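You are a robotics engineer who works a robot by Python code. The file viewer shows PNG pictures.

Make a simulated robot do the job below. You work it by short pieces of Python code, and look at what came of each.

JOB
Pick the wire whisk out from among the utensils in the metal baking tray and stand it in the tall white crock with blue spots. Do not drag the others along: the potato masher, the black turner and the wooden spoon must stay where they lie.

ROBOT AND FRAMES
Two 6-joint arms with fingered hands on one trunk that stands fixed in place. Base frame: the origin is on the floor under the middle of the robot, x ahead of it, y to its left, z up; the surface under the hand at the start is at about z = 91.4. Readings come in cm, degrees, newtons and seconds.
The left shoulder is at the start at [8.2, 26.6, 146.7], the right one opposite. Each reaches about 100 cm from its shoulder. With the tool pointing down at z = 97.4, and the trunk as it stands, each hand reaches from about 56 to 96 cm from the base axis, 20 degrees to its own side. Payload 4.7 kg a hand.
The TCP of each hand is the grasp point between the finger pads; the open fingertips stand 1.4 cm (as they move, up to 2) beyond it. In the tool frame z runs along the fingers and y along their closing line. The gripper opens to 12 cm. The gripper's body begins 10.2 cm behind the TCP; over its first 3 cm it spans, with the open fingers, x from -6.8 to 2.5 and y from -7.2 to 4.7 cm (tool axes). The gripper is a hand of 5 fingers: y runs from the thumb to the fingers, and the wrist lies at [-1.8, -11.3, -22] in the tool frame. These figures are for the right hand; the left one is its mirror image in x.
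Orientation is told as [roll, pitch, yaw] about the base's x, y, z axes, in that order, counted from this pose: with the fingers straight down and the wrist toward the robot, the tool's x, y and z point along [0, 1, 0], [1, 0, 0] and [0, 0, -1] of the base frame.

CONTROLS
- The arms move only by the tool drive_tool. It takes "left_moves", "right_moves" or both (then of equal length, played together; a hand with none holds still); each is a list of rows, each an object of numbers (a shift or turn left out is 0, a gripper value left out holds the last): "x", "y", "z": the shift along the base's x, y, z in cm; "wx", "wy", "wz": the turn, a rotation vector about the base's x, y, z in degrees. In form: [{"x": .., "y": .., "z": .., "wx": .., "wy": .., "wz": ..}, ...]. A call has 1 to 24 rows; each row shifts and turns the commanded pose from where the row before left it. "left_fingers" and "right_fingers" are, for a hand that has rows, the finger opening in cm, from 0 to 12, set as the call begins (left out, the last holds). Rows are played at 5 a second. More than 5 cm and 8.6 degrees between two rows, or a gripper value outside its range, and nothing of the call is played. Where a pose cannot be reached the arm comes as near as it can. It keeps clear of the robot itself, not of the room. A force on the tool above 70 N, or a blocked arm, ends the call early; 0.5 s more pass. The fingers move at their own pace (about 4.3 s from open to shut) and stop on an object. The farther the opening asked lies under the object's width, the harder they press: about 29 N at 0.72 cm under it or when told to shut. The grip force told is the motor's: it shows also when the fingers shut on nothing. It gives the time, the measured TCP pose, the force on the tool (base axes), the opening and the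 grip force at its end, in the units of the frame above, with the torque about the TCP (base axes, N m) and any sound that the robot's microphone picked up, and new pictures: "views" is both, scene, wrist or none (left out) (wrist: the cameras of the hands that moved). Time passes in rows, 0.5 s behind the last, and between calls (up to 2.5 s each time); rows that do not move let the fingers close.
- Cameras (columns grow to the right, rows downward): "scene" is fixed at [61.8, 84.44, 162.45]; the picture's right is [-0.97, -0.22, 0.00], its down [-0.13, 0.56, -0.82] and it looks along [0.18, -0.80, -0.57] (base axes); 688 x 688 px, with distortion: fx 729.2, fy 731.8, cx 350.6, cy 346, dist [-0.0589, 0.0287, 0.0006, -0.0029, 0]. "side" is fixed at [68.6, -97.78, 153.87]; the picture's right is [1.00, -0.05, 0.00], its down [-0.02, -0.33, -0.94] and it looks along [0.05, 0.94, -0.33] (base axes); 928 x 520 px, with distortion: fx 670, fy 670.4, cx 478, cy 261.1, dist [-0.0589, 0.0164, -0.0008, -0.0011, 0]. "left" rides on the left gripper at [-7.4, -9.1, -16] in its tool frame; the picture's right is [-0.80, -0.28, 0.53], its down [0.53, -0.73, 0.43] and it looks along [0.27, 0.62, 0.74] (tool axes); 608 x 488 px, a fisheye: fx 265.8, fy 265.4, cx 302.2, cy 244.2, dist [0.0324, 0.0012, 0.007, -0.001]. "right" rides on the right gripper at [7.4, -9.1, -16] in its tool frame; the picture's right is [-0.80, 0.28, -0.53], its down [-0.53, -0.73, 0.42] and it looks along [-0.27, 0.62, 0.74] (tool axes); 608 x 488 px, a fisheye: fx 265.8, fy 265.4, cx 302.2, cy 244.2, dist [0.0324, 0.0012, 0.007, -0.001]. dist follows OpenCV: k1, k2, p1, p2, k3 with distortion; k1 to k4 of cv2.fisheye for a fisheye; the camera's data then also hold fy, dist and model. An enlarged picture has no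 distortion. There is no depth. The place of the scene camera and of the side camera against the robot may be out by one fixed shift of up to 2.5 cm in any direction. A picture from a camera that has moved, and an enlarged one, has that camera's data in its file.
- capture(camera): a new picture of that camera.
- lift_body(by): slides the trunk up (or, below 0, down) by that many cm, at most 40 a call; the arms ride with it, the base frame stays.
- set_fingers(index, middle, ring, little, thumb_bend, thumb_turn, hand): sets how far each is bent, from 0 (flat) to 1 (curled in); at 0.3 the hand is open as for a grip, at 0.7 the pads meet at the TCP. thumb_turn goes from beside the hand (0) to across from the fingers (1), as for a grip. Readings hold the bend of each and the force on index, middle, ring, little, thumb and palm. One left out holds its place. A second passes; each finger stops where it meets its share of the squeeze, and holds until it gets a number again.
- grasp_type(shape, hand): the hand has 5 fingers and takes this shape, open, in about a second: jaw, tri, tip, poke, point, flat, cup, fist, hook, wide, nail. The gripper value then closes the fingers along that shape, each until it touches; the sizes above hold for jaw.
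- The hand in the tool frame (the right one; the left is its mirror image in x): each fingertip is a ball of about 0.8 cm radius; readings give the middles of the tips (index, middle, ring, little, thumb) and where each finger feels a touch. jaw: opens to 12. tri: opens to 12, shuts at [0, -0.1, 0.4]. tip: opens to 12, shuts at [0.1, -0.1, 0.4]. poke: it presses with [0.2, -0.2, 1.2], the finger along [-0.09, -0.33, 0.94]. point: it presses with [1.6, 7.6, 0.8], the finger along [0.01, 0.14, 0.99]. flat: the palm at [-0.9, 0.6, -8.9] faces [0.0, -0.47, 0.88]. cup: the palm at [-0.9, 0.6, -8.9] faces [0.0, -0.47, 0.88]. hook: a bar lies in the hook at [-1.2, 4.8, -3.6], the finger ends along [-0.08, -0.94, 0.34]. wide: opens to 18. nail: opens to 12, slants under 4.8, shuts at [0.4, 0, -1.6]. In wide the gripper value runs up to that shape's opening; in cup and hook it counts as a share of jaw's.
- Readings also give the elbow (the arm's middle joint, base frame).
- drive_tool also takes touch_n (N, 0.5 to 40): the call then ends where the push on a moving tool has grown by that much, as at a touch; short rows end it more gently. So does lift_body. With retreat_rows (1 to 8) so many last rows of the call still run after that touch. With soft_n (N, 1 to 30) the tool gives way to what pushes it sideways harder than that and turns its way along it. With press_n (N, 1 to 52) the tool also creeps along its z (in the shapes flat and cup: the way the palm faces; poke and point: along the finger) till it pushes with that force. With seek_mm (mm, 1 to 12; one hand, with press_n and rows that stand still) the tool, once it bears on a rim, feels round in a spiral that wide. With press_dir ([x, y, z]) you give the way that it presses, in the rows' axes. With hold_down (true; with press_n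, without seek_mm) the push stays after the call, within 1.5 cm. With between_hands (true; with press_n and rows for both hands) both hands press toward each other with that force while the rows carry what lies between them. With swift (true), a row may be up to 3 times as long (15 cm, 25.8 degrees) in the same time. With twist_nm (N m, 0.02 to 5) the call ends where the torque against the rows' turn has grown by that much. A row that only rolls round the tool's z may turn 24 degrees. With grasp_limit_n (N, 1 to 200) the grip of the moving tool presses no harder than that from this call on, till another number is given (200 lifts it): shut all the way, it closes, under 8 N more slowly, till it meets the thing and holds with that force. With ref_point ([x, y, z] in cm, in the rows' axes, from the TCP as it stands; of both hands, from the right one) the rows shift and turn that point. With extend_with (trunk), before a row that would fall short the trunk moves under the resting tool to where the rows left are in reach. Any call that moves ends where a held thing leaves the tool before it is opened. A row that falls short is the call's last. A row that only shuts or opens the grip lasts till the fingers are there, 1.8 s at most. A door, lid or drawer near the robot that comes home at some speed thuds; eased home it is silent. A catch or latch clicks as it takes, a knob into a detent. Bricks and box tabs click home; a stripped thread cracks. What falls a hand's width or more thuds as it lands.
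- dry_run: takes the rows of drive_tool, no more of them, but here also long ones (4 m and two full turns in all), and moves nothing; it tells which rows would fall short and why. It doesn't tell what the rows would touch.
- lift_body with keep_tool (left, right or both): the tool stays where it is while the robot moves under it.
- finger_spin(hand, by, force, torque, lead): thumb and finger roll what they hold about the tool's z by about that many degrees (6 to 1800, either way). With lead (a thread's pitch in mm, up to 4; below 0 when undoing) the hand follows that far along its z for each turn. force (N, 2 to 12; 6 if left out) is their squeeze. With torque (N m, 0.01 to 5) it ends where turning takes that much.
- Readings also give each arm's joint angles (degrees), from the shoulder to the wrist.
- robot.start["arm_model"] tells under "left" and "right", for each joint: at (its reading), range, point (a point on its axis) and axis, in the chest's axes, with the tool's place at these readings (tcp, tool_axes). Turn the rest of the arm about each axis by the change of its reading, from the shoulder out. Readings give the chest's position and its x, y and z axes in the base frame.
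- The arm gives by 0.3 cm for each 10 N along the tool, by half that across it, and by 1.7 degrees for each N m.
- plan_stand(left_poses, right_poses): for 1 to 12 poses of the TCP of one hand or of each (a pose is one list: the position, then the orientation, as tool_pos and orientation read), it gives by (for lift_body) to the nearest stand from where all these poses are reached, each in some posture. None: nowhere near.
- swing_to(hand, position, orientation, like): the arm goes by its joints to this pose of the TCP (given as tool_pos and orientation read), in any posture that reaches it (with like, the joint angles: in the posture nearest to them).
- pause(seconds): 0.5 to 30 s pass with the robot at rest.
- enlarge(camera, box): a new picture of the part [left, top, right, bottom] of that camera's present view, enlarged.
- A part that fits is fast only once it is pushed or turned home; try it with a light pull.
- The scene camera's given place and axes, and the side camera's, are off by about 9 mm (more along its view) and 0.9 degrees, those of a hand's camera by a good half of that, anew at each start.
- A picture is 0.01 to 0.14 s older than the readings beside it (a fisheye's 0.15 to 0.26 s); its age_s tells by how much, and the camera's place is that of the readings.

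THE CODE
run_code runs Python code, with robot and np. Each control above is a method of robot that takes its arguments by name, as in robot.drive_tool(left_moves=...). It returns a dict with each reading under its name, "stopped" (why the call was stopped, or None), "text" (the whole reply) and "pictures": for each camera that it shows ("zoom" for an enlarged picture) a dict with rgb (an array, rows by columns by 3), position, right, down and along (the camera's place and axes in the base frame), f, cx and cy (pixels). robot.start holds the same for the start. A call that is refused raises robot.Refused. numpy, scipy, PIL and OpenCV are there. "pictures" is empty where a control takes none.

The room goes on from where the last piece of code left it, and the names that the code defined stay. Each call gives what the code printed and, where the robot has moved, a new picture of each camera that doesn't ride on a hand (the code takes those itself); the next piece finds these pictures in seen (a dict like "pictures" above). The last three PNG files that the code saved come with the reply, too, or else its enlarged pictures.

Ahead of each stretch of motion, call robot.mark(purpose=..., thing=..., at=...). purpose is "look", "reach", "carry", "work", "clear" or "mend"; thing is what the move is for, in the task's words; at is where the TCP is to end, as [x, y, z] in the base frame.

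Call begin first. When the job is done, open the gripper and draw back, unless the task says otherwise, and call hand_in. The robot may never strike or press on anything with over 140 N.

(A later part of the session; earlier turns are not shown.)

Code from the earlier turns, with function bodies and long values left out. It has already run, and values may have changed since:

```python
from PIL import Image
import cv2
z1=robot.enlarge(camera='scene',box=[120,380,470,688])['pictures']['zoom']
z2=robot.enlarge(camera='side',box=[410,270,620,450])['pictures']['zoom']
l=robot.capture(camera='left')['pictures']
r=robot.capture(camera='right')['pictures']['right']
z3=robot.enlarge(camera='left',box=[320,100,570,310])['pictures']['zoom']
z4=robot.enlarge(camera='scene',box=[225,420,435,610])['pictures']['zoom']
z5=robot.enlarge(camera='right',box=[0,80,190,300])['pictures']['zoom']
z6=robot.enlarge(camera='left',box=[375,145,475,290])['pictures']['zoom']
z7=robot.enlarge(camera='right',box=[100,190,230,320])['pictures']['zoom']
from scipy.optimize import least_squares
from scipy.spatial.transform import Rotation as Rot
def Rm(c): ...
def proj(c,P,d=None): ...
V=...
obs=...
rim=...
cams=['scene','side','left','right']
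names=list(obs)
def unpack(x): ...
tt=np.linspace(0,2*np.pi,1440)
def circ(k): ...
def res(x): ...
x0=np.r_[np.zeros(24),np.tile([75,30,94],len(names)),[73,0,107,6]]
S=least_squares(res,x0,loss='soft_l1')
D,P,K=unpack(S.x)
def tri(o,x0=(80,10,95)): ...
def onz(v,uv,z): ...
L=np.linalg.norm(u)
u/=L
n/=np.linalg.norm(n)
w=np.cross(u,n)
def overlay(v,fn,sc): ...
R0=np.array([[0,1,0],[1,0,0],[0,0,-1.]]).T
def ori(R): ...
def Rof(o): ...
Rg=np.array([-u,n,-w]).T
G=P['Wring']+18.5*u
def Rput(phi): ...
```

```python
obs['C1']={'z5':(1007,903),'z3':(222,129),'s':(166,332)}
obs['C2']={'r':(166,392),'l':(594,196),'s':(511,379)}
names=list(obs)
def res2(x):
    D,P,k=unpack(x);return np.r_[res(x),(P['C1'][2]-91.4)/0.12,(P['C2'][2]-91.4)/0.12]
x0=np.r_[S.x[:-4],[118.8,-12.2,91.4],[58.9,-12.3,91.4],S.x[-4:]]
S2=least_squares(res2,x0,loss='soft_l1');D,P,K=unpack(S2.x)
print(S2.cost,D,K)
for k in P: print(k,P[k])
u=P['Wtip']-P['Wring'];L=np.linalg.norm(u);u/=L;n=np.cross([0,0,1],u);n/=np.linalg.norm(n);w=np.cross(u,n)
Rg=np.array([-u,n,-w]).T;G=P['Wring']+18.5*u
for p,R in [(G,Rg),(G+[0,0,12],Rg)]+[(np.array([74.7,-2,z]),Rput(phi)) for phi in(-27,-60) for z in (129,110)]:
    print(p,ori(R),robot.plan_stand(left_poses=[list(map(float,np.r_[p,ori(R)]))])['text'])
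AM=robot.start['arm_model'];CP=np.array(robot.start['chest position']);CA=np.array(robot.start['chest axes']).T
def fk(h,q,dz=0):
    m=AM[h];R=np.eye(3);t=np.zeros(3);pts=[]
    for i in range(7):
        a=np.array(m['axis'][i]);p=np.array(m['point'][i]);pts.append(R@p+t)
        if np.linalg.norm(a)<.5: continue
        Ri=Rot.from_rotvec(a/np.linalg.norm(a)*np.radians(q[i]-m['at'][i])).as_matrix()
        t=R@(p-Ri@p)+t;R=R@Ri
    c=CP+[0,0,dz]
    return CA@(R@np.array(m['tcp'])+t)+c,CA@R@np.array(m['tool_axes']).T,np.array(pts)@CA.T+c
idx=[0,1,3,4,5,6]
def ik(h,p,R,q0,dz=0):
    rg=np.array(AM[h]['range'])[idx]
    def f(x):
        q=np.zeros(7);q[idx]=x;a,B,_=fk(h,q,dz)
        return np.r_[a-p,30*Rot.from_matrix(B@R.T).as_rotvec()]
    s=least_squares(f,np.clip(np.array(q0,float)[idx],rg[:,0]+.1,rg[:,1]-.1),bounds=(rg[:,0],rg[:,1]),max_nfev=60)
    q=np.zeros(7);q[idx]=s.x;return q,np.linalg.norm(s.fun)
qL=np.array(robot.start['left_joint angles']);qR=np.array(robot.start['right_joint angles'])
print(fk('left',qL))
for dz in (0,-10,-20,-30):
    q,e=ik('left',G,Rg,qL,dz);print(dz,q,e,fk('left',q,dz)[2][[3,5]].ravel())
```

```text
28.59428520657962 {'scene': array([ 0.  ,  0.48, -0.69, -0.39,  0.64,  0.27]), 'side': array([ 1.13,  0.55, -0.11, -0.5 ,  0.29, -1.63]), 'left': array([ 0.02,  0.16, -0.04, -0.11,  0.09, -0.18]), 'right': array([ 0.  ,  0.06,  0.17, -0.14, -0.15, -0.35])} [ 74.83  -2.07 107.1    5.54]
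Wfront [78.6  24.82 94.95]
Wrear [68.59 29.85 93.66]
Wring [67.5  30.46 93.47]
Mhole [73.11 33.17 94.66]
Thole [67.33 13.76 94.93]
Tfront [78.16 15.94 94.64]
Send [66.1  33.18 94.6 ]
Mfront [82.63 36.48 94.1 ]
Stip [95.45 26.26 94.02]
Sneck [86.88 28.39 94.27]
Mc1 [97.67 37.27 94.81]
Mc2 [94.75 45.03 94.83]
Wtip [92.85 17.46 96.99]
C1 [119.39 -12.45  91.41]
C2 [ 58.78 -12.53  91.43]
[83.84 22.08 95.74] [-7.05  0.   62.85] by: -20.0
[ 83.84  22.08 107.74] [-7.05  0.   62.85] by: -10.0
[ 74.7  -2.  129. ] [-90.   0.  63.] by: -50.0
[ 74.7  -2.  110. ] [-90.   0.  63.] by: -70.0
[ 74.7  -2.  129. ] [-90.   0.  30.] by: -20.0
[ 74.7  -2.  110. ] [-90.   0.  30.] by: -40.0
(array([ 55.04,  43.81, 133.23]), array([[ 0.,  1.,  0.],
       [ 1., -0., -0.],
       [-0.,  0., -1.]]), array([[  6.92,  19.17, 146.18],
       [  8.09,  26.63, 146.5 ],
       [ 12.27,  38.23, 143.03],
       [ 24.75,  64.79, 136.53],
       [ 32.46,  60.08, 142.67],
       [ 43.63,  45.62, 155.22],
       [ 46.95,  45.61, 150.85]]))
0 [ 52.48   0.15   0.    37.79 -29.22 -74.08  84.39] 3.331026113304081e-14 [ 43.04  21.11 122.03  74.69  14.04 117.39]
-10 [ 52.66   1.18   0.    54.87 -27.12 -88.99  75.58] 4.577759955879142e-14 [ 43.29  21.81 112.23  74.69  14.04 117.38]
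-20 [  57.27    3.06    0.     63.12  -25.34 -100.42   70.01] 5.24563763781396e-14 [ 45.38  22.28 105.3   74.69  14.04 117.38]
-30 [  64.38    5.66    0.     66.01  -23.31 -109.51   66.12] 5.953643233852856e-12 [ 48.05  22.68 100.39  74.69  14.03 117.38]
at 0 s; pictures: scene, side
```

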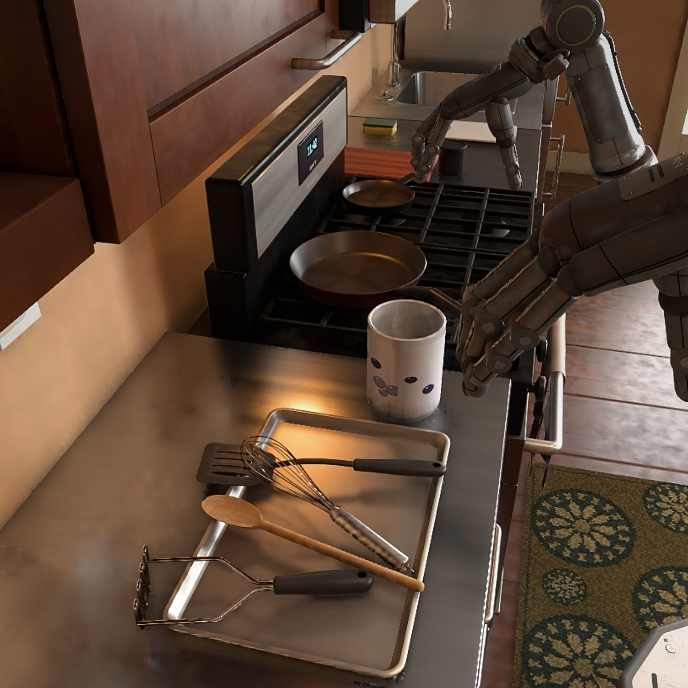

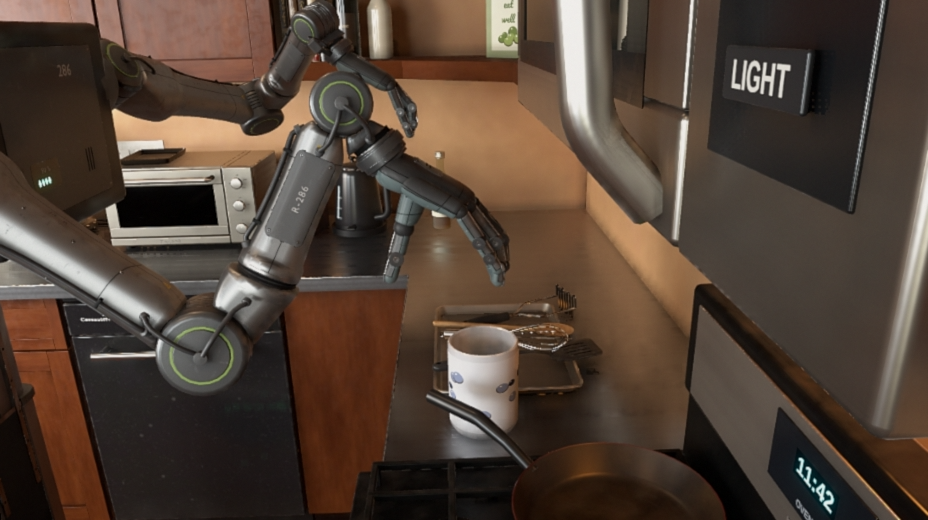

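```python
def row(p0,Ra,p1,Rb):
    d=np.array(p1,float)-p0;v=Rot.from_matrix(Rb@Ra.T).as_rotvec(degrees=True)
    return dict(zip(['x','y','z','wx','wy','wz'],map(float,np.r_[d,v])))
pL=np.array(robot.start['left_tool_pos']);RL=Rof(robot.start['left_orientation'])
def chain(ps): return [row(*ps[i],*ps[i+1]) for i in range(len(ps)-1)]
def rv(a,deg): return Rot.from_rotvec(np.array(a,float)*np.radians(deg)).as_matrix()
for roll in (0,-8,-15):
    R=rv(u,roll)@Rg
    q,e=ik('left',G,R,qL);print(roll,q,round(e,2),fk('left',q)[2][5])
    print(robot.dry_run(left_moves=chain([(pL,RL),(G+[0,0,12],R),(G,R)]))['text'])
for phi in (-60,-70,-80,-90,-100,-110):
    for z in (128,110):
        p=np.array([74.8,-2,z]);R=Rput(phi)
        q,e=ik('left',p,R,[50,5,0,40,-90,-40,90])
        print(phi,z,q,round(e,2),fk('left',q)[2][5],robot.plan_stand(left_poses=[list(map(float,np.r_[p,ori(R)]))])['text'])
```

```text
0 [ 52.48   0.15   0.    37.79 -29.22 -74.08  84.39] 0.0 [ 74.69  14.04 117.39]
left hand would fall short: row 1 (row 1: joint 5 at its end (1 is at the shoulder); short by 34.1 cm and 49.0 degrees; another posture of the arm reaches the last pose; with extend_with the robot looks for a place from which the rows are in reach)
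left fingertips at the last pose, as now bent (base frame): [[87.4, 27.6, 95.6], [85.6, 28.5, 95.2], [83.9, 29.6, 95.5], [81.9, 30.3, 97.4], [80.5, 15.8, 95.6]]
-8 [ 53.92   2.92   0.    36.5  -18.49 -74.43  80.24] 0.0 [ 75.99  16.94 118.74]
left hand would fall short: row 1 (row 1: joint 5 at its end (1 is at the shoulder); short by 34.1 cm and 49.0 degrees; another posture of the arm reaches the last pose; with extend_with the robot looks for a place from which the rows are in reach)
left fingertips at the last pose, as now bent (base frame): [[87.4, 27.5, 94.6], [85.7, 28.4, 94.3], [83.9, 29.5, 94.5], [82.2, 30.5, 96.5], [80.4, 15.9, 96.5]]
-15 [ 55.98   5.38   0.    32.75  -9.19 -73.71  76.92] 0.0 [ 77.23  19.58 119.55]
left hand would fall short: row 1 (row 1: joint 5 at its end (1 is at the shoulder); short by 34.1 cm and 49.0 degrees; another posture of the arm reaches the last pose; with extend_with the robot looks for a place from which the rows are in reach)
left fingertips at the last pose, as now bent (base frame): [[87.4, 27.2, 93.8], [85.7, 28.1, 93.5], [84.0, 29.3, 93.7], [82.3, 30.5, 95.6], [80.4, 16.0, 97.3]]
-60 128 [ 24.68 -14.96   0.   102.89  15.06 -40.06  65.95] 0.0 [ 53.97  11.41 126.21] by: -20.0
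-60 110 [ 18.16 -12.66   0.    74.46 -92.77  14.07 172.  ] 2.47 [ 54.46  10.94 105.38] by: -40.0
-70 128 [ 27.42  -8.17   0.    99.81  32.44 -43.01  59.14] 0.0 [ 56.61  14.83 126.21] by: 0.0
-70 110 [ 21.82  -7.57   0.    70.09 -87.48  24.31 172.  ] 2.7 [ 57.37  14.51 105.17] by: -20.0
-80 128 [ 30.65  -2.38   0.    94.66  49.68 -45.85  50.83] 0.0 [ 59.81  17.73 126.21] by: 0.0
-80 110 [ 26.42  -3.11   0.    64.07 -83.22  34.81 172.  ] 2.51 [ 60.78  17.59 105.47] by: -10.0
-90 128 [ 39.97   2.46   0.    60.28 -72.86  46.16 172.  ] 9.91 [ 69.62  19.43 116.76] by: 0.0
-90 110 [ 31.78   0.48   0.    56.62 -80.37  45.42 172.  ] 1.85 [ 64.42  20.01 106.3 ] by: -20.0
-100 128 [ 48.64   5.93   0.    46.71 -70.85  59.54 172.  ] 8.66 [ 74.57  21.35 119.04] by: -10.0
-100 110 [ 37.52   3.11   0.    48.38 -79.11  55.7  172.  ] 0.67 [ 67.91  21.67 107.58] by: -30.0
-110 128 [ 58.26   8.11   0.    31.07 -71.45  72.21 172.  ] 6.56 [ 78.62  22.27 121.99] by: -20.0
-110 110 [ 46.08   5.     0.    32.6  -75.45  66.84 165.66] 0.0 [ 71.69  22.58 108.22] by: -30.0
at 0 s; pictures: scene, side
```

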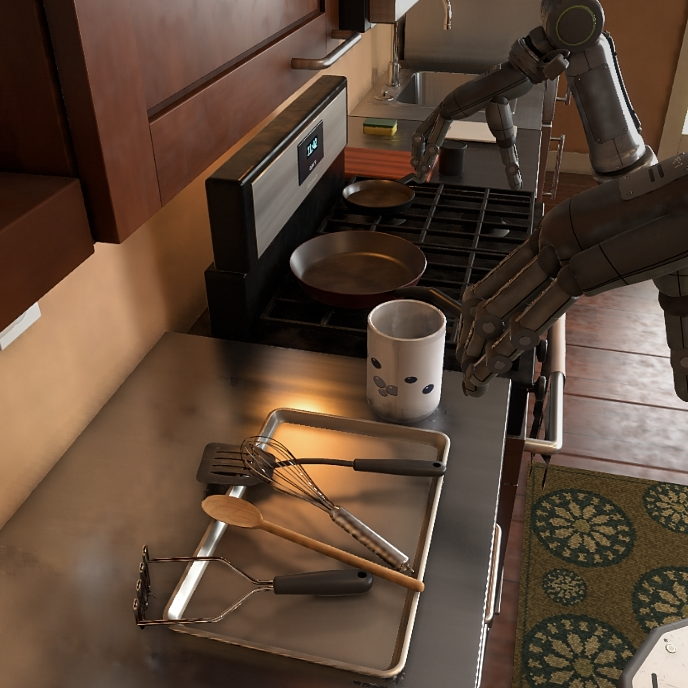

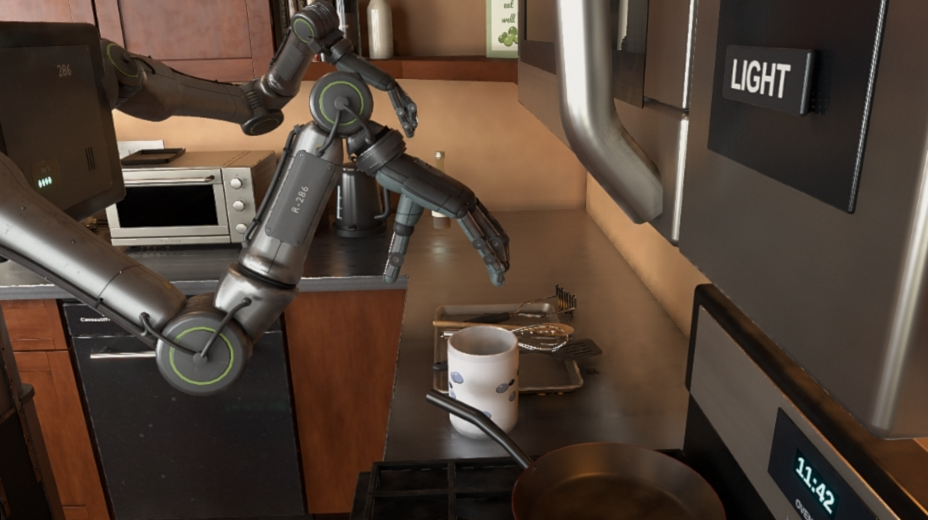

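```python
def jpath(q0,q1,N,dz=0): return [fk('left',q0+(q1-q0)*t,dz)[:2] for t in np.linspace(0,1,N+1)[1:]]
def short(t): return t.split('\n')[0]
for roll in (0,-6,-12):
    R=rv(u,roll)@Rg
    qh,e=ik('left',G+[0,0,10],R,qL)
    ps=[(pL,RL)]+jpath(qL,qh,6)+[(G+[0,0,5],R),(G,R)]
    print(roll,qh,short(robot.dry_run(left_moves=chain(ps))['text']))
R=rv(u,-6)@Rg;qh,e=ik('left',G+[0,0,10],R,qL)
for phi in (-70,-80,-90,-100):
    qa,e=ik('left',np.array([74.8,-2,128]),Rput(phi),[30,0,0,94,50,-45,50])
    qb,e2=ik('left',np.array([74.8,-2,110]),Rput(phi),qa)
    ps=[(pL,RL)]+jpath(qL,qa,8)+[(np.array([74.8,-2,z]),Rput(phi)) for z in (125,122,119,116,113,110)]
    print(phi,qa,qb,round(e,2),round(e2,2),short(robot.dry_run(left_moves=chain(ps))['text']))
```

```text
0 [ 52.66   1.18   0.    54.87 -27.12 -88.99  75.58] every row is in reach
-6 [ 53.79   3.48   0.    53.81 -19.28 -90.14  74.51] every row is in reach
-12 [ 55.07   5.79   0.    51.81 -11.51 -90.75  73.62] every row is in reach
-70 [ 27.42  -8.17   0.    99.81  32.44 -43.01  59.14] [ 20.43  -8.06   0.    77.41  68.89 -26.07  16.04] 0.0 0.0 left hand would fall short: row 10, 11, 12, 13, 14 (row 10: the arm would meet the robot's body; short by 0.5 cm and 0.0 degrees; the last pose is in reach with the trunk moved by -15.0 cm; with extend_with the robot looks for a place from which the rows are in reach)
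-80 [ 30.65  -2.38   0.    94.66  49.68 -45.85  50.83] [ 24.59  -3.54   0.    71.72  80.82 -35.02   9.  ] 0.0 0.0 every row is in reach
-90 [ 34.48   2.13   0.    87.53  65.95 -49.92  41.21] [ 29.77   0.17   0.    63.4   90.52 -44.59   2.48] 0.0 0.0 every row is in reach
-100 [ 39.06   5.37   0.    78.42  79.93 -56.01  31.37] [ 36.38   3.     0.    51.62  98.19 -55.04  -4.46] 0.0 0.0 every row is in reach
at 0 s; pictures: scene, side
```

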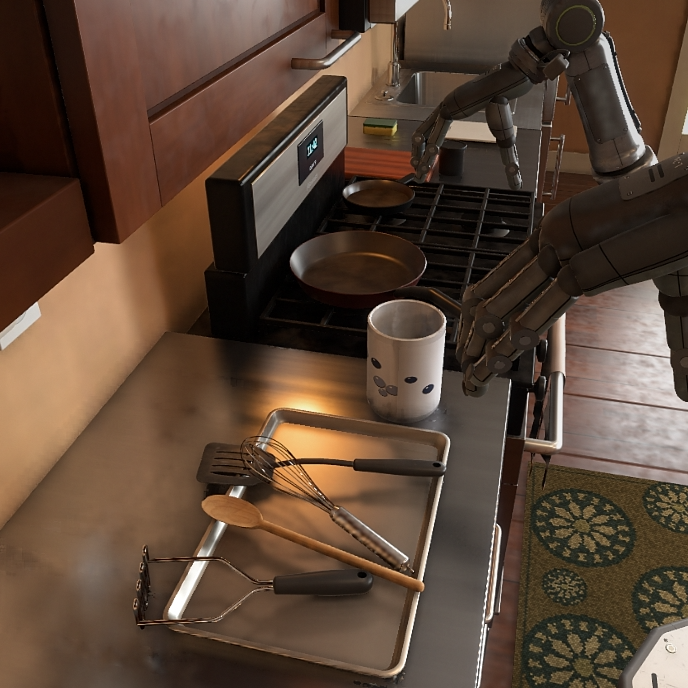

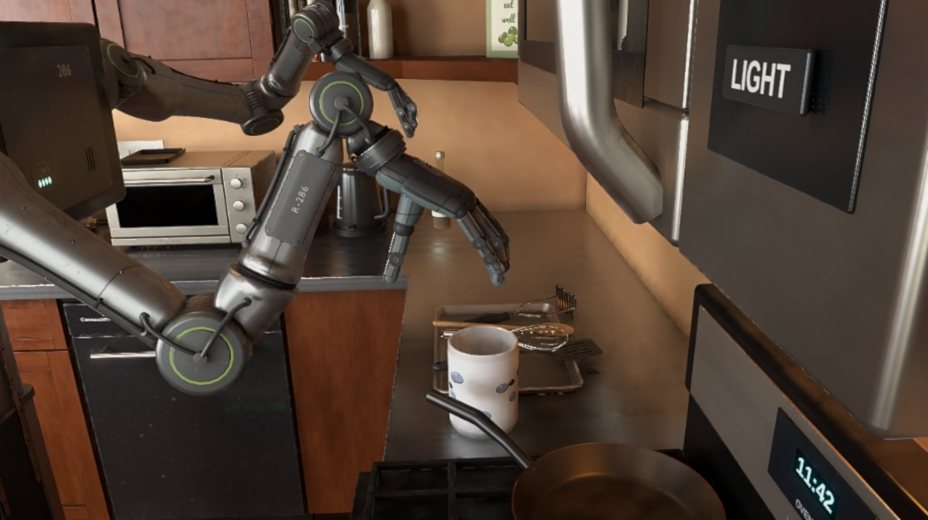

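```python
from scipy.spatial.transform import Slerp
def resample(ps,dp=4.0,da=7.0,ease=True,N=None):
    pp=np.array([p for p,_ in ps]);RR=Rot.from_matrix(np.array([R for _,R in ps]))
    c=np.maximum(np.linalg.norm(np.diff(pp,axis=0),axis=1)/dp,np.degrees((RR[1:]*RR[:-1].inv()).magnitude())/da)
    s=np.r_[0,np.cumsum(c+1e-9)]
    N=N or int(np.ceil(s[-1]+(1.8 if ease else 0)))
    v=np.ones(N)
    if ease and N>=5: v[[0,-1]]=.35;v[[1,-2]]=.75
    t=np.clip(np.r_[0,np.cumsum(v)]/v.sum()*s[-1],0,s[-1]);sl=Slerp(s,RR)
    return [(np.array([np.interp(x,s,pp[:,i]) for i in range(3)]),sl(x).as_matrix()) for x in t]
def jcart(p0,Ra,p1,Rb,qs,qg=None,N=40):
    q0,e0=ik('left',p0,Ra,qs);q1,e1=ik('left',p1,Rb,qg if qg is not None else q0)
    assert max(e0,e1)<.01,(e0,e1)
    return [(p0,Ra)]+jpath(q0,q1,N)[:-1]+[(p1,Rb)]
def show(ps,q,extra=None):
    for p,R in ps:
        q,e=ik('left',p,R,q);j=fk('left',q)[2]
        print(p,ori(R).round(0),'q',q[idx].round(0),round(e,1),'wr',j[5].round(0),'cam',(p+R@[-7.4,-9.1,-16]).round(0),*( [(p+R@x).round(0) for x in extra] if extra else []))
G=P['Wring']+18.3*u;H=G+[0,0,9]
path=resample(jcart(pL,RL,H,Rg,qL),4.2,7.2)
print(len(path));show(path,qL)
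```

```text
17
[ 55.71  44.02 133.04] [-0.  0.  0.] q [ 32.  68. 124.  65. -99.  40.] 0.0 wr [ 44.  46. 155.] cam [ 47.  37. 149.]
[ 56.93  44.13 132.98] [-1. -1.  2.] q [ 33.  66. 123.  63. -99.  41.] 0.0 wr [ 45.  46. 155.] cam [ 48.  37. 149.]
[ 59.53  44.38 132.74] [-4. -2.  6.] q [ 34.  63. 120.  59. -99.  42.] 0.0 wr [ 47.  46. 154.] cam [ 51.  37. 149.]
[ 62.97  44.72 132.18] [-8. -4. 12.] q [ 35.  59. 115.  54. -98.  45.] 0.0 wr [ 50.  47. 153.] cam [ 54.  38. 148.]
[ 66.37  45.01 131.22] [-12.  -4.  18.] q [ 36.  55. 111.  48. -97.  47.] 0.0 wr [ 52.  47. 152.] cam [ 58.  38. 148.]
[ 69.7   45.15 129.82] [-15.  -4.  25.] q [ 37.  51. 106.  41. -96.  49.] 0.0 wr [ 55.  47. 150.] cam [ 62.  38. 147.]
[ 72.97  44.99 127.87] [-18.  -2.  31.] q [ 39.  46. 101.  35. -96.  52.] 0.0 wr [ 58.  46. 148.] cam [ 66.  38. 145.]
[ 76.07  44.36 125.33] [-20.  -1.  38.] q [ 40.  40.  96.  27. -95.  55.] 0.0 wr [ 61.  45. 145.] cam [ 70.  38. 143.]
[ 78.72  43.16 122.43] [-21.   1.  44.] q [ 42.  35.  90.  20. -94.  58.] 0.0 wr [ 64.  43. 143.] cam [ 73.  36. 140.]
[ 80.82  41.39 119.37] [-20.   3.  49.] q [ 43.  30.  84.  13. -93.  61.] 0.0 wr [ 67.  40. 140.] cam [ 77.  34. 137.]
[ 82.39  39.1  116.34] [-19.   4.  53.] q [ 45.  25.  79.   6. -92.  63.] 0.0 wr [ 69.  37. 137.] cam [ 79.  32. 135.]
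[ 83.45  36.37 113.46] [-17.   5.  57.] q [ 46.  20.  74.  -1. -91.  66.] 0.0 wr [ 71.  33. 135.] cam [ 81.  29. 132.]
[ 84.07  33.27 110.82] [-15.   5.  60.] q [ 48.  15.  69.  -8. -90.  68.] 0.0 wr [ 73.  29. 133.] cam [ 83.  25. 129.]
[ 84.28  29.9  108.49] [-12.   4.  61.] q [ 49.  10.  64. -14. -90.  71.] 0.0 wr [ 74.  24. 130.] cam [ 84.  21. 126.]
[ 84.15  26.3  106.49] [-10.   2.  63.] q [ 51.   6.  59. -21. -89.  73.] 0.0 wr [ 74.  20. 128.] cam [ 84.  17. 124.]
[ 83.85  23.5  105.23] [-8.  1. 63.] q [ 52.   3.  56. -25. -88.  75.] 0.0 wr [ 75.  16. 127.] cam [ 84.  13. 122.]
[ 83.66  22.17 104.71] [-7.  0. 63.] q [ 52.   1.  54. -27. -88.  76.] 0.0 wr [ 75.  14. 126.] cam [ 84.  12. 121.]
at 0 s; pictures: none, as the robot has not moved
```

```python
fl=lambda a:[round(float(x),2) for x in a]
def rep(o):
    print('stopped:',o['stopped'])
    print('\n'.join(x for x in o['text'].split('\n') if not x.startswith('right')))
robot.mark(purpose='reach',thing='wire whisk',at=fl(G))
o=robot.grasp_type(shape='tri',hand='left');rep(o)
o=robot.drive_tool(left_moves=chain(path),left_fingers=5.8,views='wrist');rep(o)
cur=path[-1]
h1=o['pictures']['left'];Image.fromarray(h1['rgb']).resize((1216,976),Image.LANCZOS).save('a.png')
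```

```text
stopped: None
t: 0.9
left_tool_pos: [55.68, 44.0, 133.01]
left_orientation: [-0.1, 0.1, 0.1]
left_wrist_force: [-0.2, 0.4, 0.1]
left_wrist_torque: [0.01, 0.01, 0.0]
left_grip_width: 11.85
left_finger_force: 0.1
left_shape: tri
left_bend: [0.31, 0.3, 0.94, 0.92, 0.31, 0.97]
left_finger forces: [0.0, 0.0, 0.0, 0.1, 0.0, 0.1]
left_fingertips: [[-1.02, 6.78, 0.32], [0.98, 6.83, 0.58], [3.01, -0.77, -6.29], [4.3, -1.06, -6.63], [-0.02, -6.95, 0.24]]
left_joint angles: [31.7, 68.8, 0.0, 125.6, 66.0, -98.5, 41.3]
left_elbow: [24.9, 64.42, 136.63]
trunk travel left (down, up): [-94.0, 0.0]
chest position: [0.52, 0.3, 146.15]
chest axes: [[1.0, 0.0, -0.0041], [0.0, 1.0, -0.0017], [0.0041, 0.0017, 1.0]]
stopped: None
t: 5.5
left_tool_pos: [83.54, 22.22, 105.11]
left_orientation: [-6.8, -0.1, 62.8]
left_wrist_force: [0.2, 0.4, 0.3]
left_wrist_torque: [-0.01, 0.02, 0.02]
left_grip_width: 5.74
left_finger_force: 0.2
left_shape: tri
left_bend: [0.51, 0.51, 0.95, 0.96, 0.51, 1.0]
left_finger forces: [0.0, 0.1, 0.0, 0.0, 0.0, 0.0]
left_fingertips: [[-1.03, 3.69, 0.54], [1.04, 3.69, 0.45], [2.98, -0.86, -6.64], [4.42, -0.96, -7.4], [0.02, -3.91, 0.42]]
left_joint angles: [50.6, 0.7, 0.0, 58.2, -28.0, -90.0, 74.7]
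left_elbow: [42.46, 21.78, 120.91]
left joints allow a turn about the tool's z of: [140.0, -30.0]
trunk travel left (down, up): [-94.0, 0.0]
chest position: [0.75, -0.04, 146.27]
chest axes: [[1.0, 0.0, -0.0052], [0.0, 1.0, 0.0], [0.0052, 0.0, 1.0]]
at 5 s; pictures: scene, side, a.png
```

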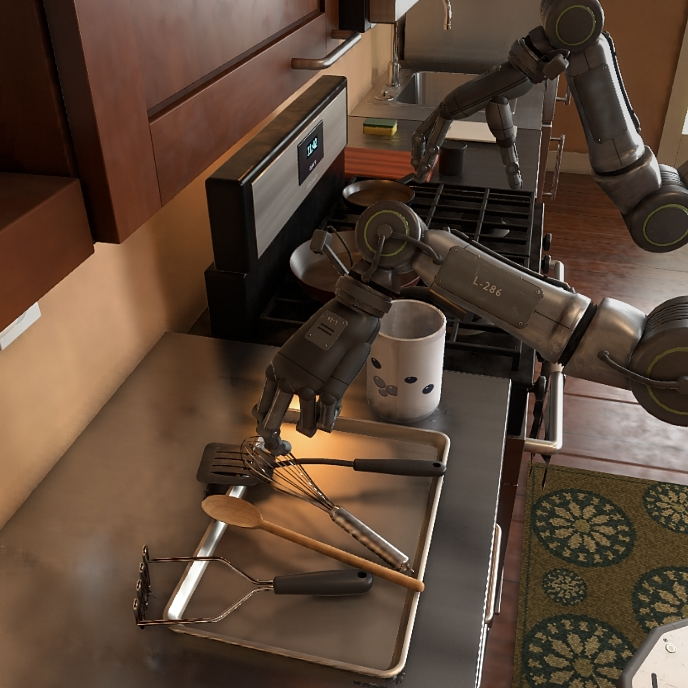

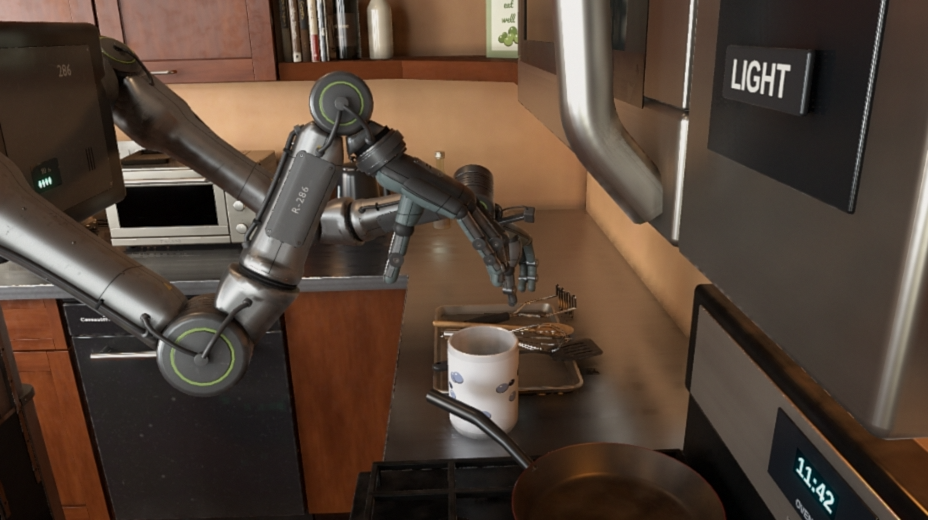

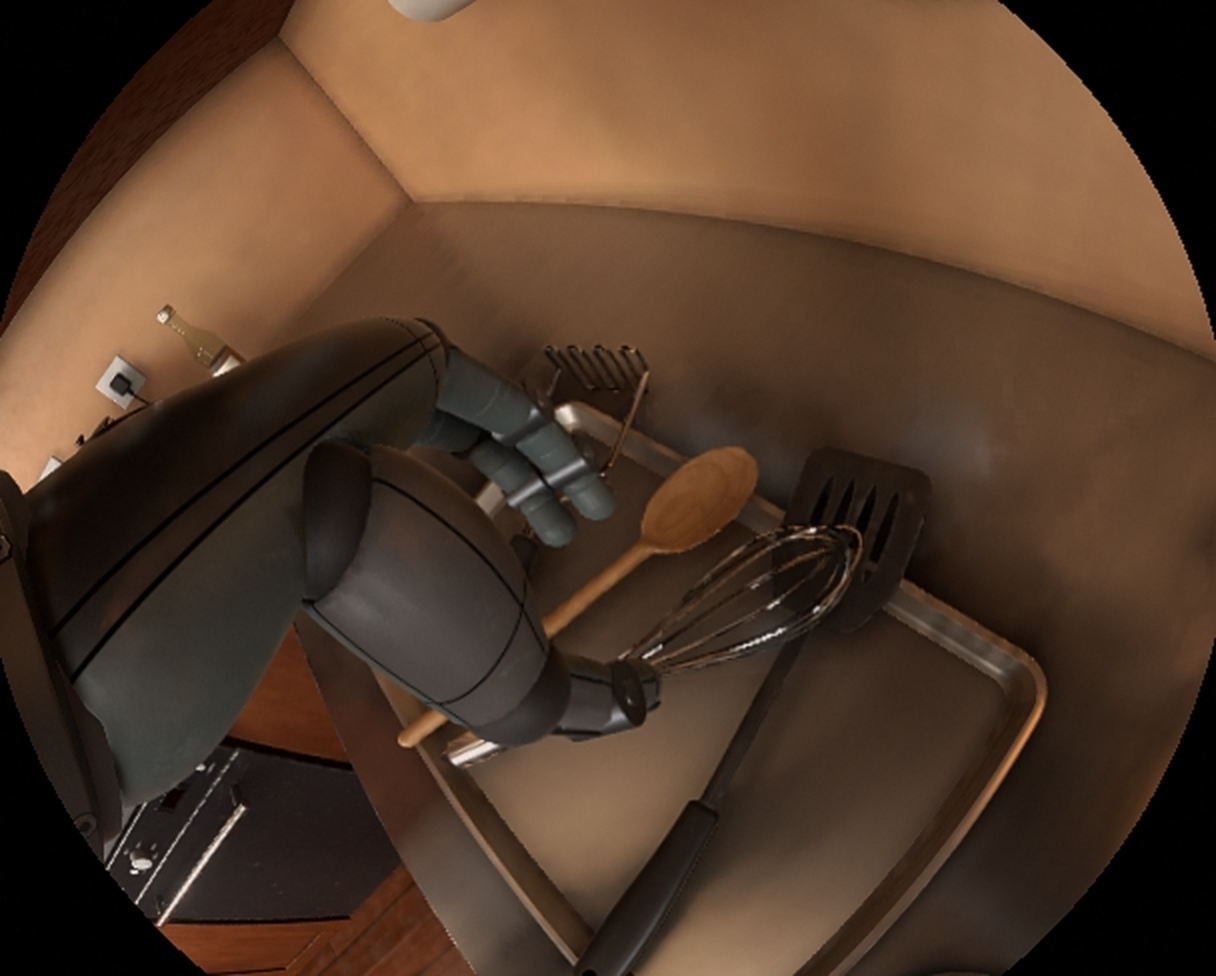

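```python
def pose(o): return np.array(o['left_tool_pos']),Rof(o['left_orientation'])
PROF=[(0.02,.1),(1.3,1.05),(12,1.05),(14,0.8),(16,1.1),(18,1.55),(20,2.1),(22,2.5),(24,2.7),(26,2.4)]
def draw(c,cn,fn,sc,o,W0=None,uu=None,pts=(),crock=False):
    im=cv2.resize(c['rgb'],None,fx=sc,fy=sc,interpolation=cv2.INTER_CUBIC);im=(255*(im/255.)**.7).astype(np.uint8)
    if W0 is not None:
        a=np.cross([0.3,0.1,1],uu);a/=np.linalg.norm(a);b=np.cross(uu,a)
        for s,rad in PROF:
            C=proj(c,W0+s*uu+rad*(np.outer(np.cos(tt),a)+np.outer(np.sin(tt),b)),D[cn])*sc
            cv2.polylines(im,[np.round(C).astype(np.int32)],True,(0,255,0),1)
    if crock: cv2.polylines(im,[np.round(proj(c,circ(K),D[cn])*sc).astype(np.int32)],True,(0,255,255),1)
    p,R=pose(o)
    for t in o['left_fingertips']:
        cv2.circle(im,tuple(int(x) for x in np.round(proj(c,p+R@t,D[cn])[0]*sc)),3,(255,0,0),-1)
    for x in pts: cv2.circle(im,tuple(int(x) for x in np.round(proj(c,x,D[cn])[0]*sc)),3,(255,255,0),-1)
    Image.fromarray(im).save(fn)
e1=robot.enlarge(camera='left',box=[195,195,465,450])['pictures']['zoom']
e2=robot.enlarge(camera='scene',box=[190,300,450,600])['pictures']['zoom']
e3=robot.capture(camera='right')['pictures']['right']
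draw(e1,'left','a.png',2,o,P['Wring'],u,list(P.values()));draw(e2,'scene','b.png',1.6,o,P['Wring'],u);draw(e3,'right','c.png',2,o,P['Wring'],u)
```

```text
at 5 s; pictures: a.png, b.png, c.png
```

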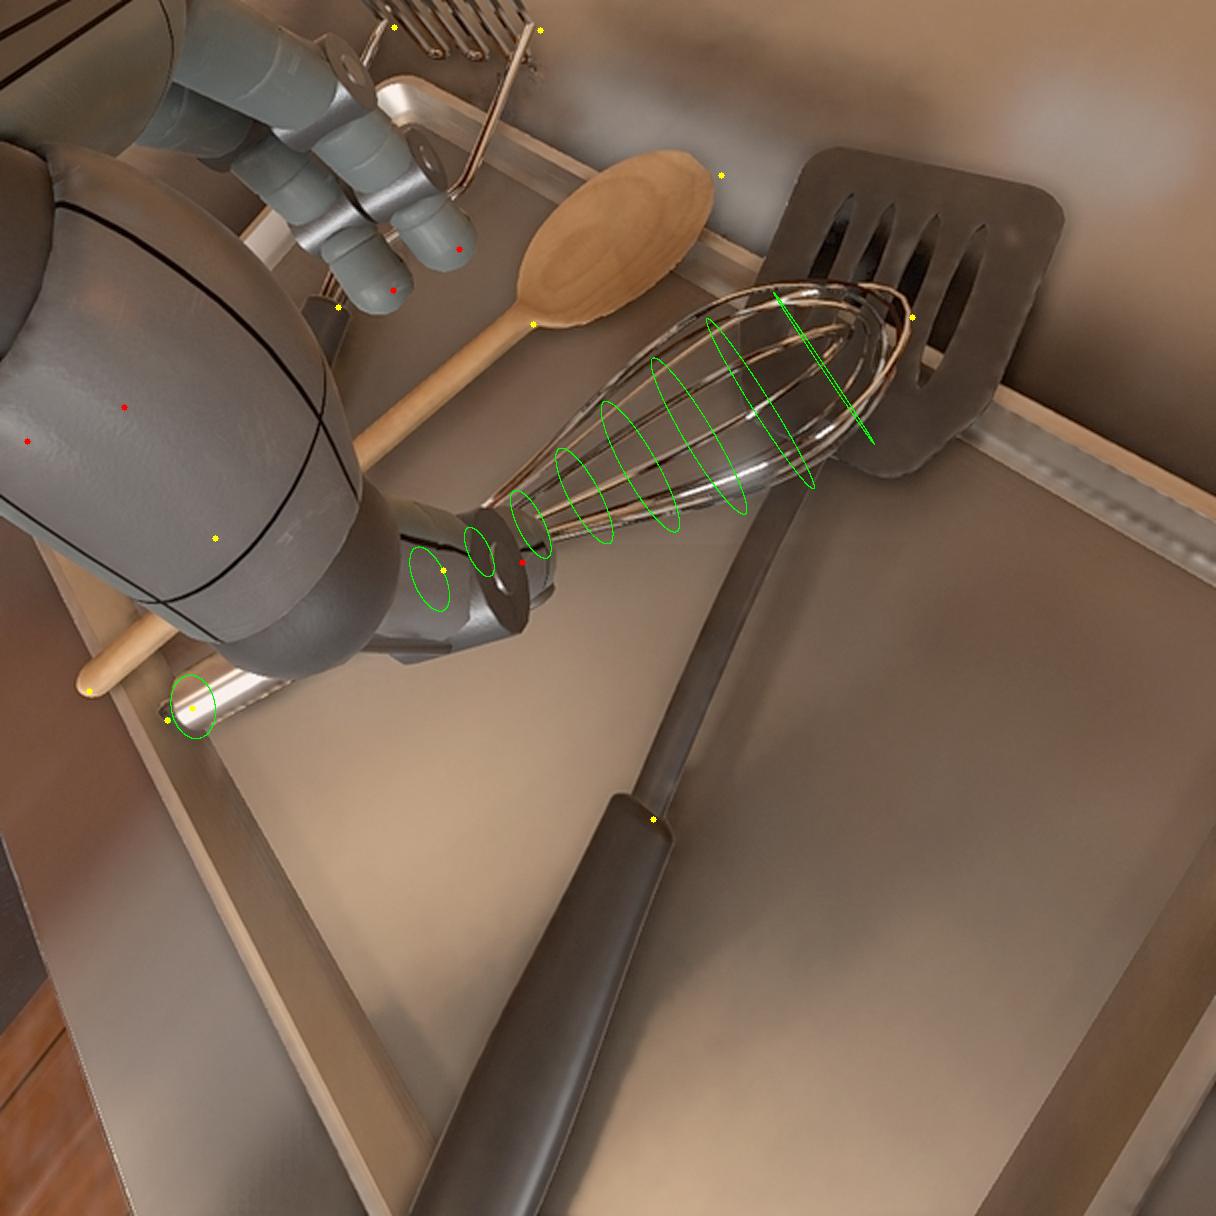

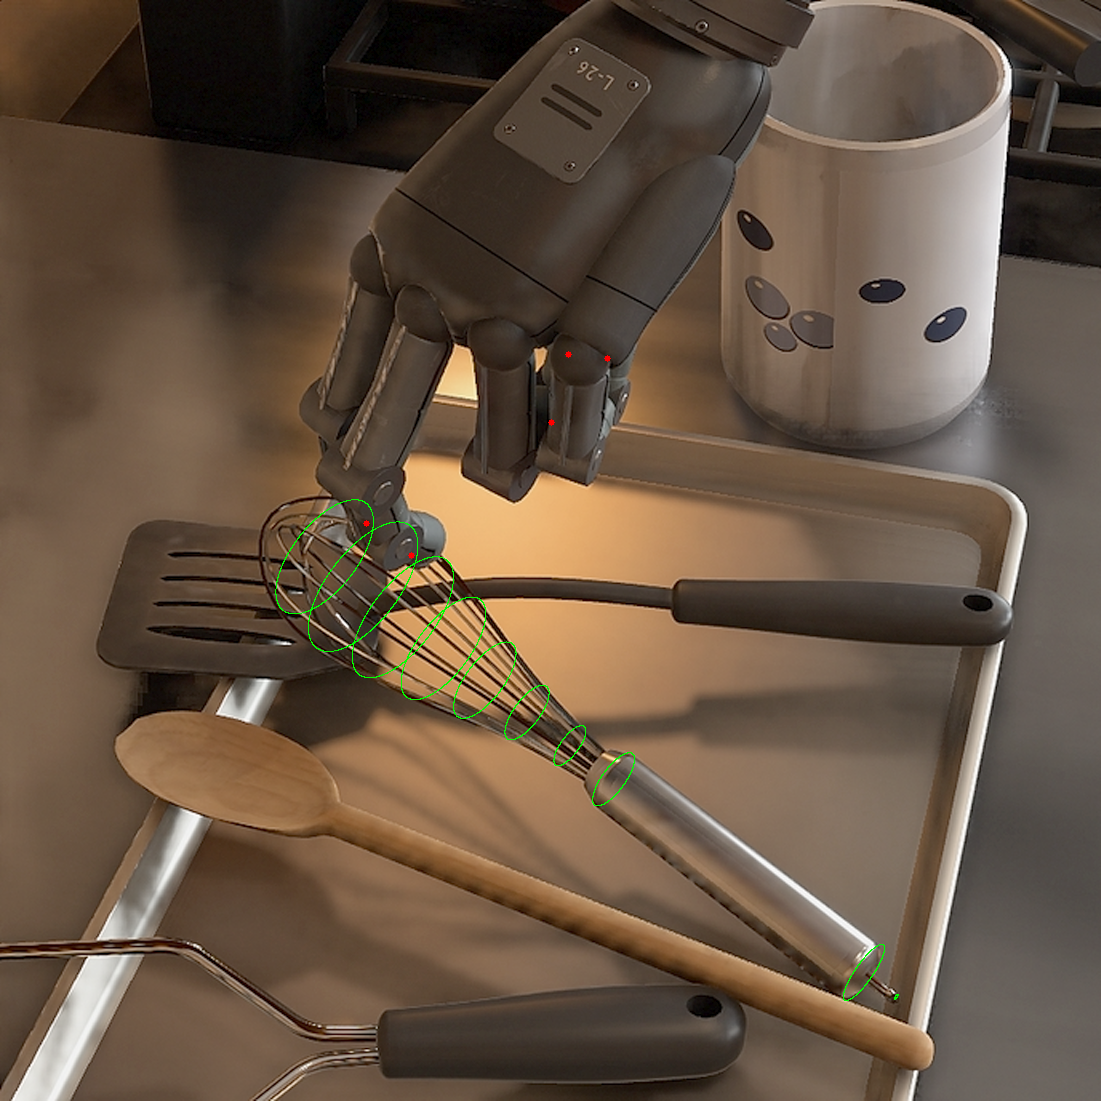

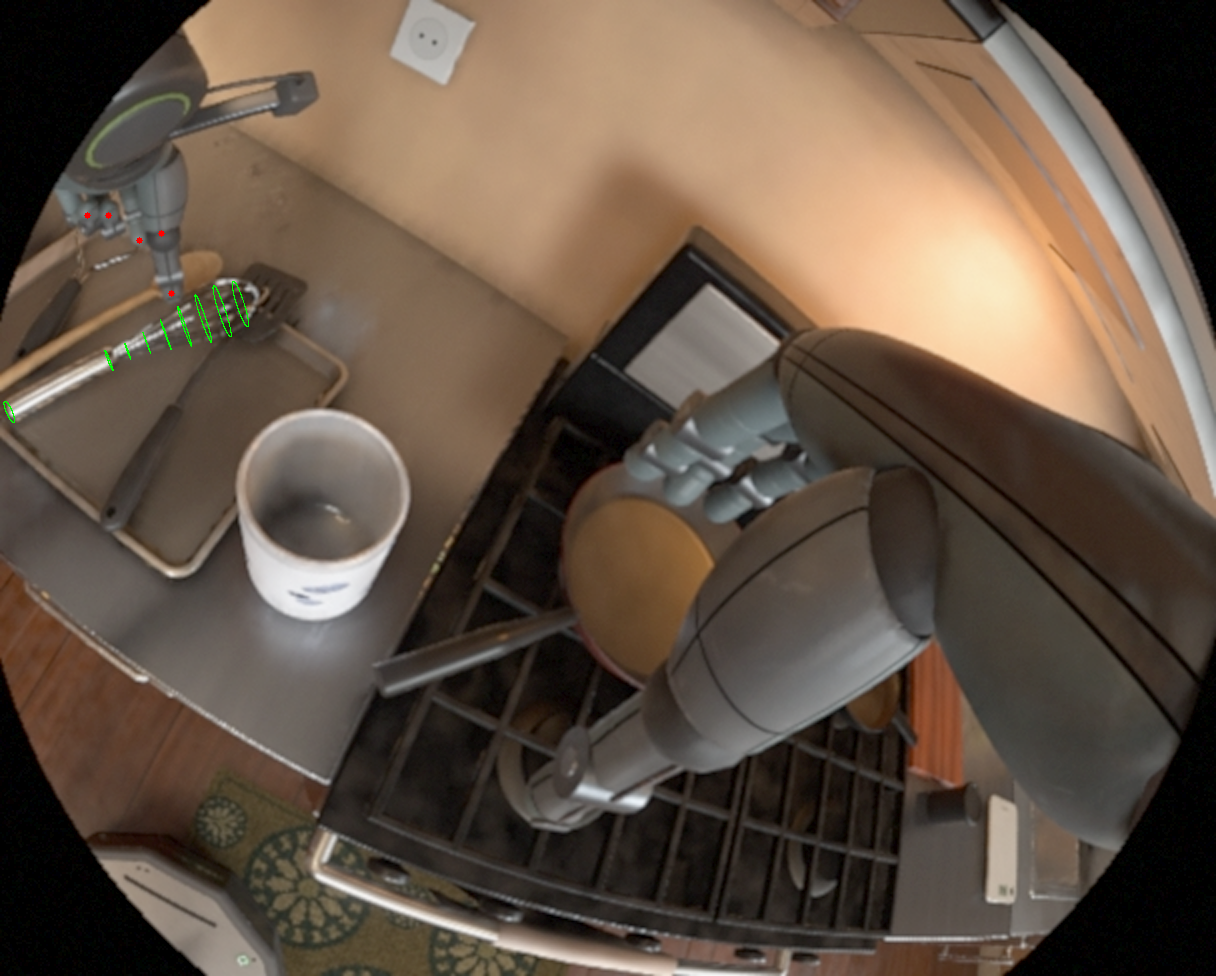

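```python
V['e1']=(e1,'left',2)
for k,uv in {'Wring':(161,714),'Tfront':(648,816),'Send':(83,692),'Sneck':(526,316),'Mc1':(531,26),'Mc2':(385,20),'Wtip':(905,314),'Mfront':(330,303)}.items(): obs[k]['e1']=uv
obs['Stip'].pop('z5',None);obs['Stip'].pop('z2',None)
S3=least_squares(res2,S2.x,loss='soft_l1');D,P,K=unpack(S3.x)
print(S3.cost,D,K)
for k in P: print(k,P[k])
u=P['Wtip']-P['Wring'];L=np.linalg.norm(u);u/=L;n=np.cross([0,0,1],u);n/=np.linalg.norm(n);w=np.cross(u,n)
print(P['Wring']+18.3*u,G,L)
e4=robot.enlarge(camera='left',box=[305,245,440,355])['pictures']['zoom']
e5=robot.enlarge(camera='scene',box=[232,425,347,530])['pictures']['zoom']
draw(e4,'left','a.png',2,o,pts=[P['Wring']+s*u for s in (17.3,18.3,19.3)]);draw(e5,'scene','b.png',1.6,o,pts=[P['Wring']+s*u for s in (17.3,18.3,19.3)])
```

```text
24.877666125492837 {'scene': array([ 0.32,  0.22, -0.71, -0.2 ,  0.78,  0.25]), 'side': array([ 1.19,  0.94,  0.57, -0.73,  0.42, -1.33]), 'left': array([-0.05,  0.26,  0.05, -0.06,  0.06, -0.15]), 'right': array([-0.07,  0.09,  0.13, -0.29,  0.01, -0.38])} [ 74.75  -1.86 107.13   5.52]
Wfront [78.45 25.   95.1 ]
Wrear [68.45 30.02 93.83]
Wring [67.39 30.65 93.63]
Mhole [72.95 33.33 94.85]
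Thole [67.24 13.95 95.03]
Tfront [78.03 16.12 94.74]
Send [65.96 33.29 94.74]
Mfront [82.42 36.65 94.33]
Stip [95.62 26.32 93.65]
Sneck [86.72 28.6  94.45]
Mc1 [97.39 37.47 95.08]
Mc2 [94.52 45.23 95.14]
Wtip [92.64 17.67 97.17]
C1 [119.28 -12.16  91.42]
C2 [ 58.76 -12.32  91.42]
[83.54 22.35 95.89] [83.66 22.17 95.71] 28.61470182952002
at 5 s; pictures: a.png, b.png
```

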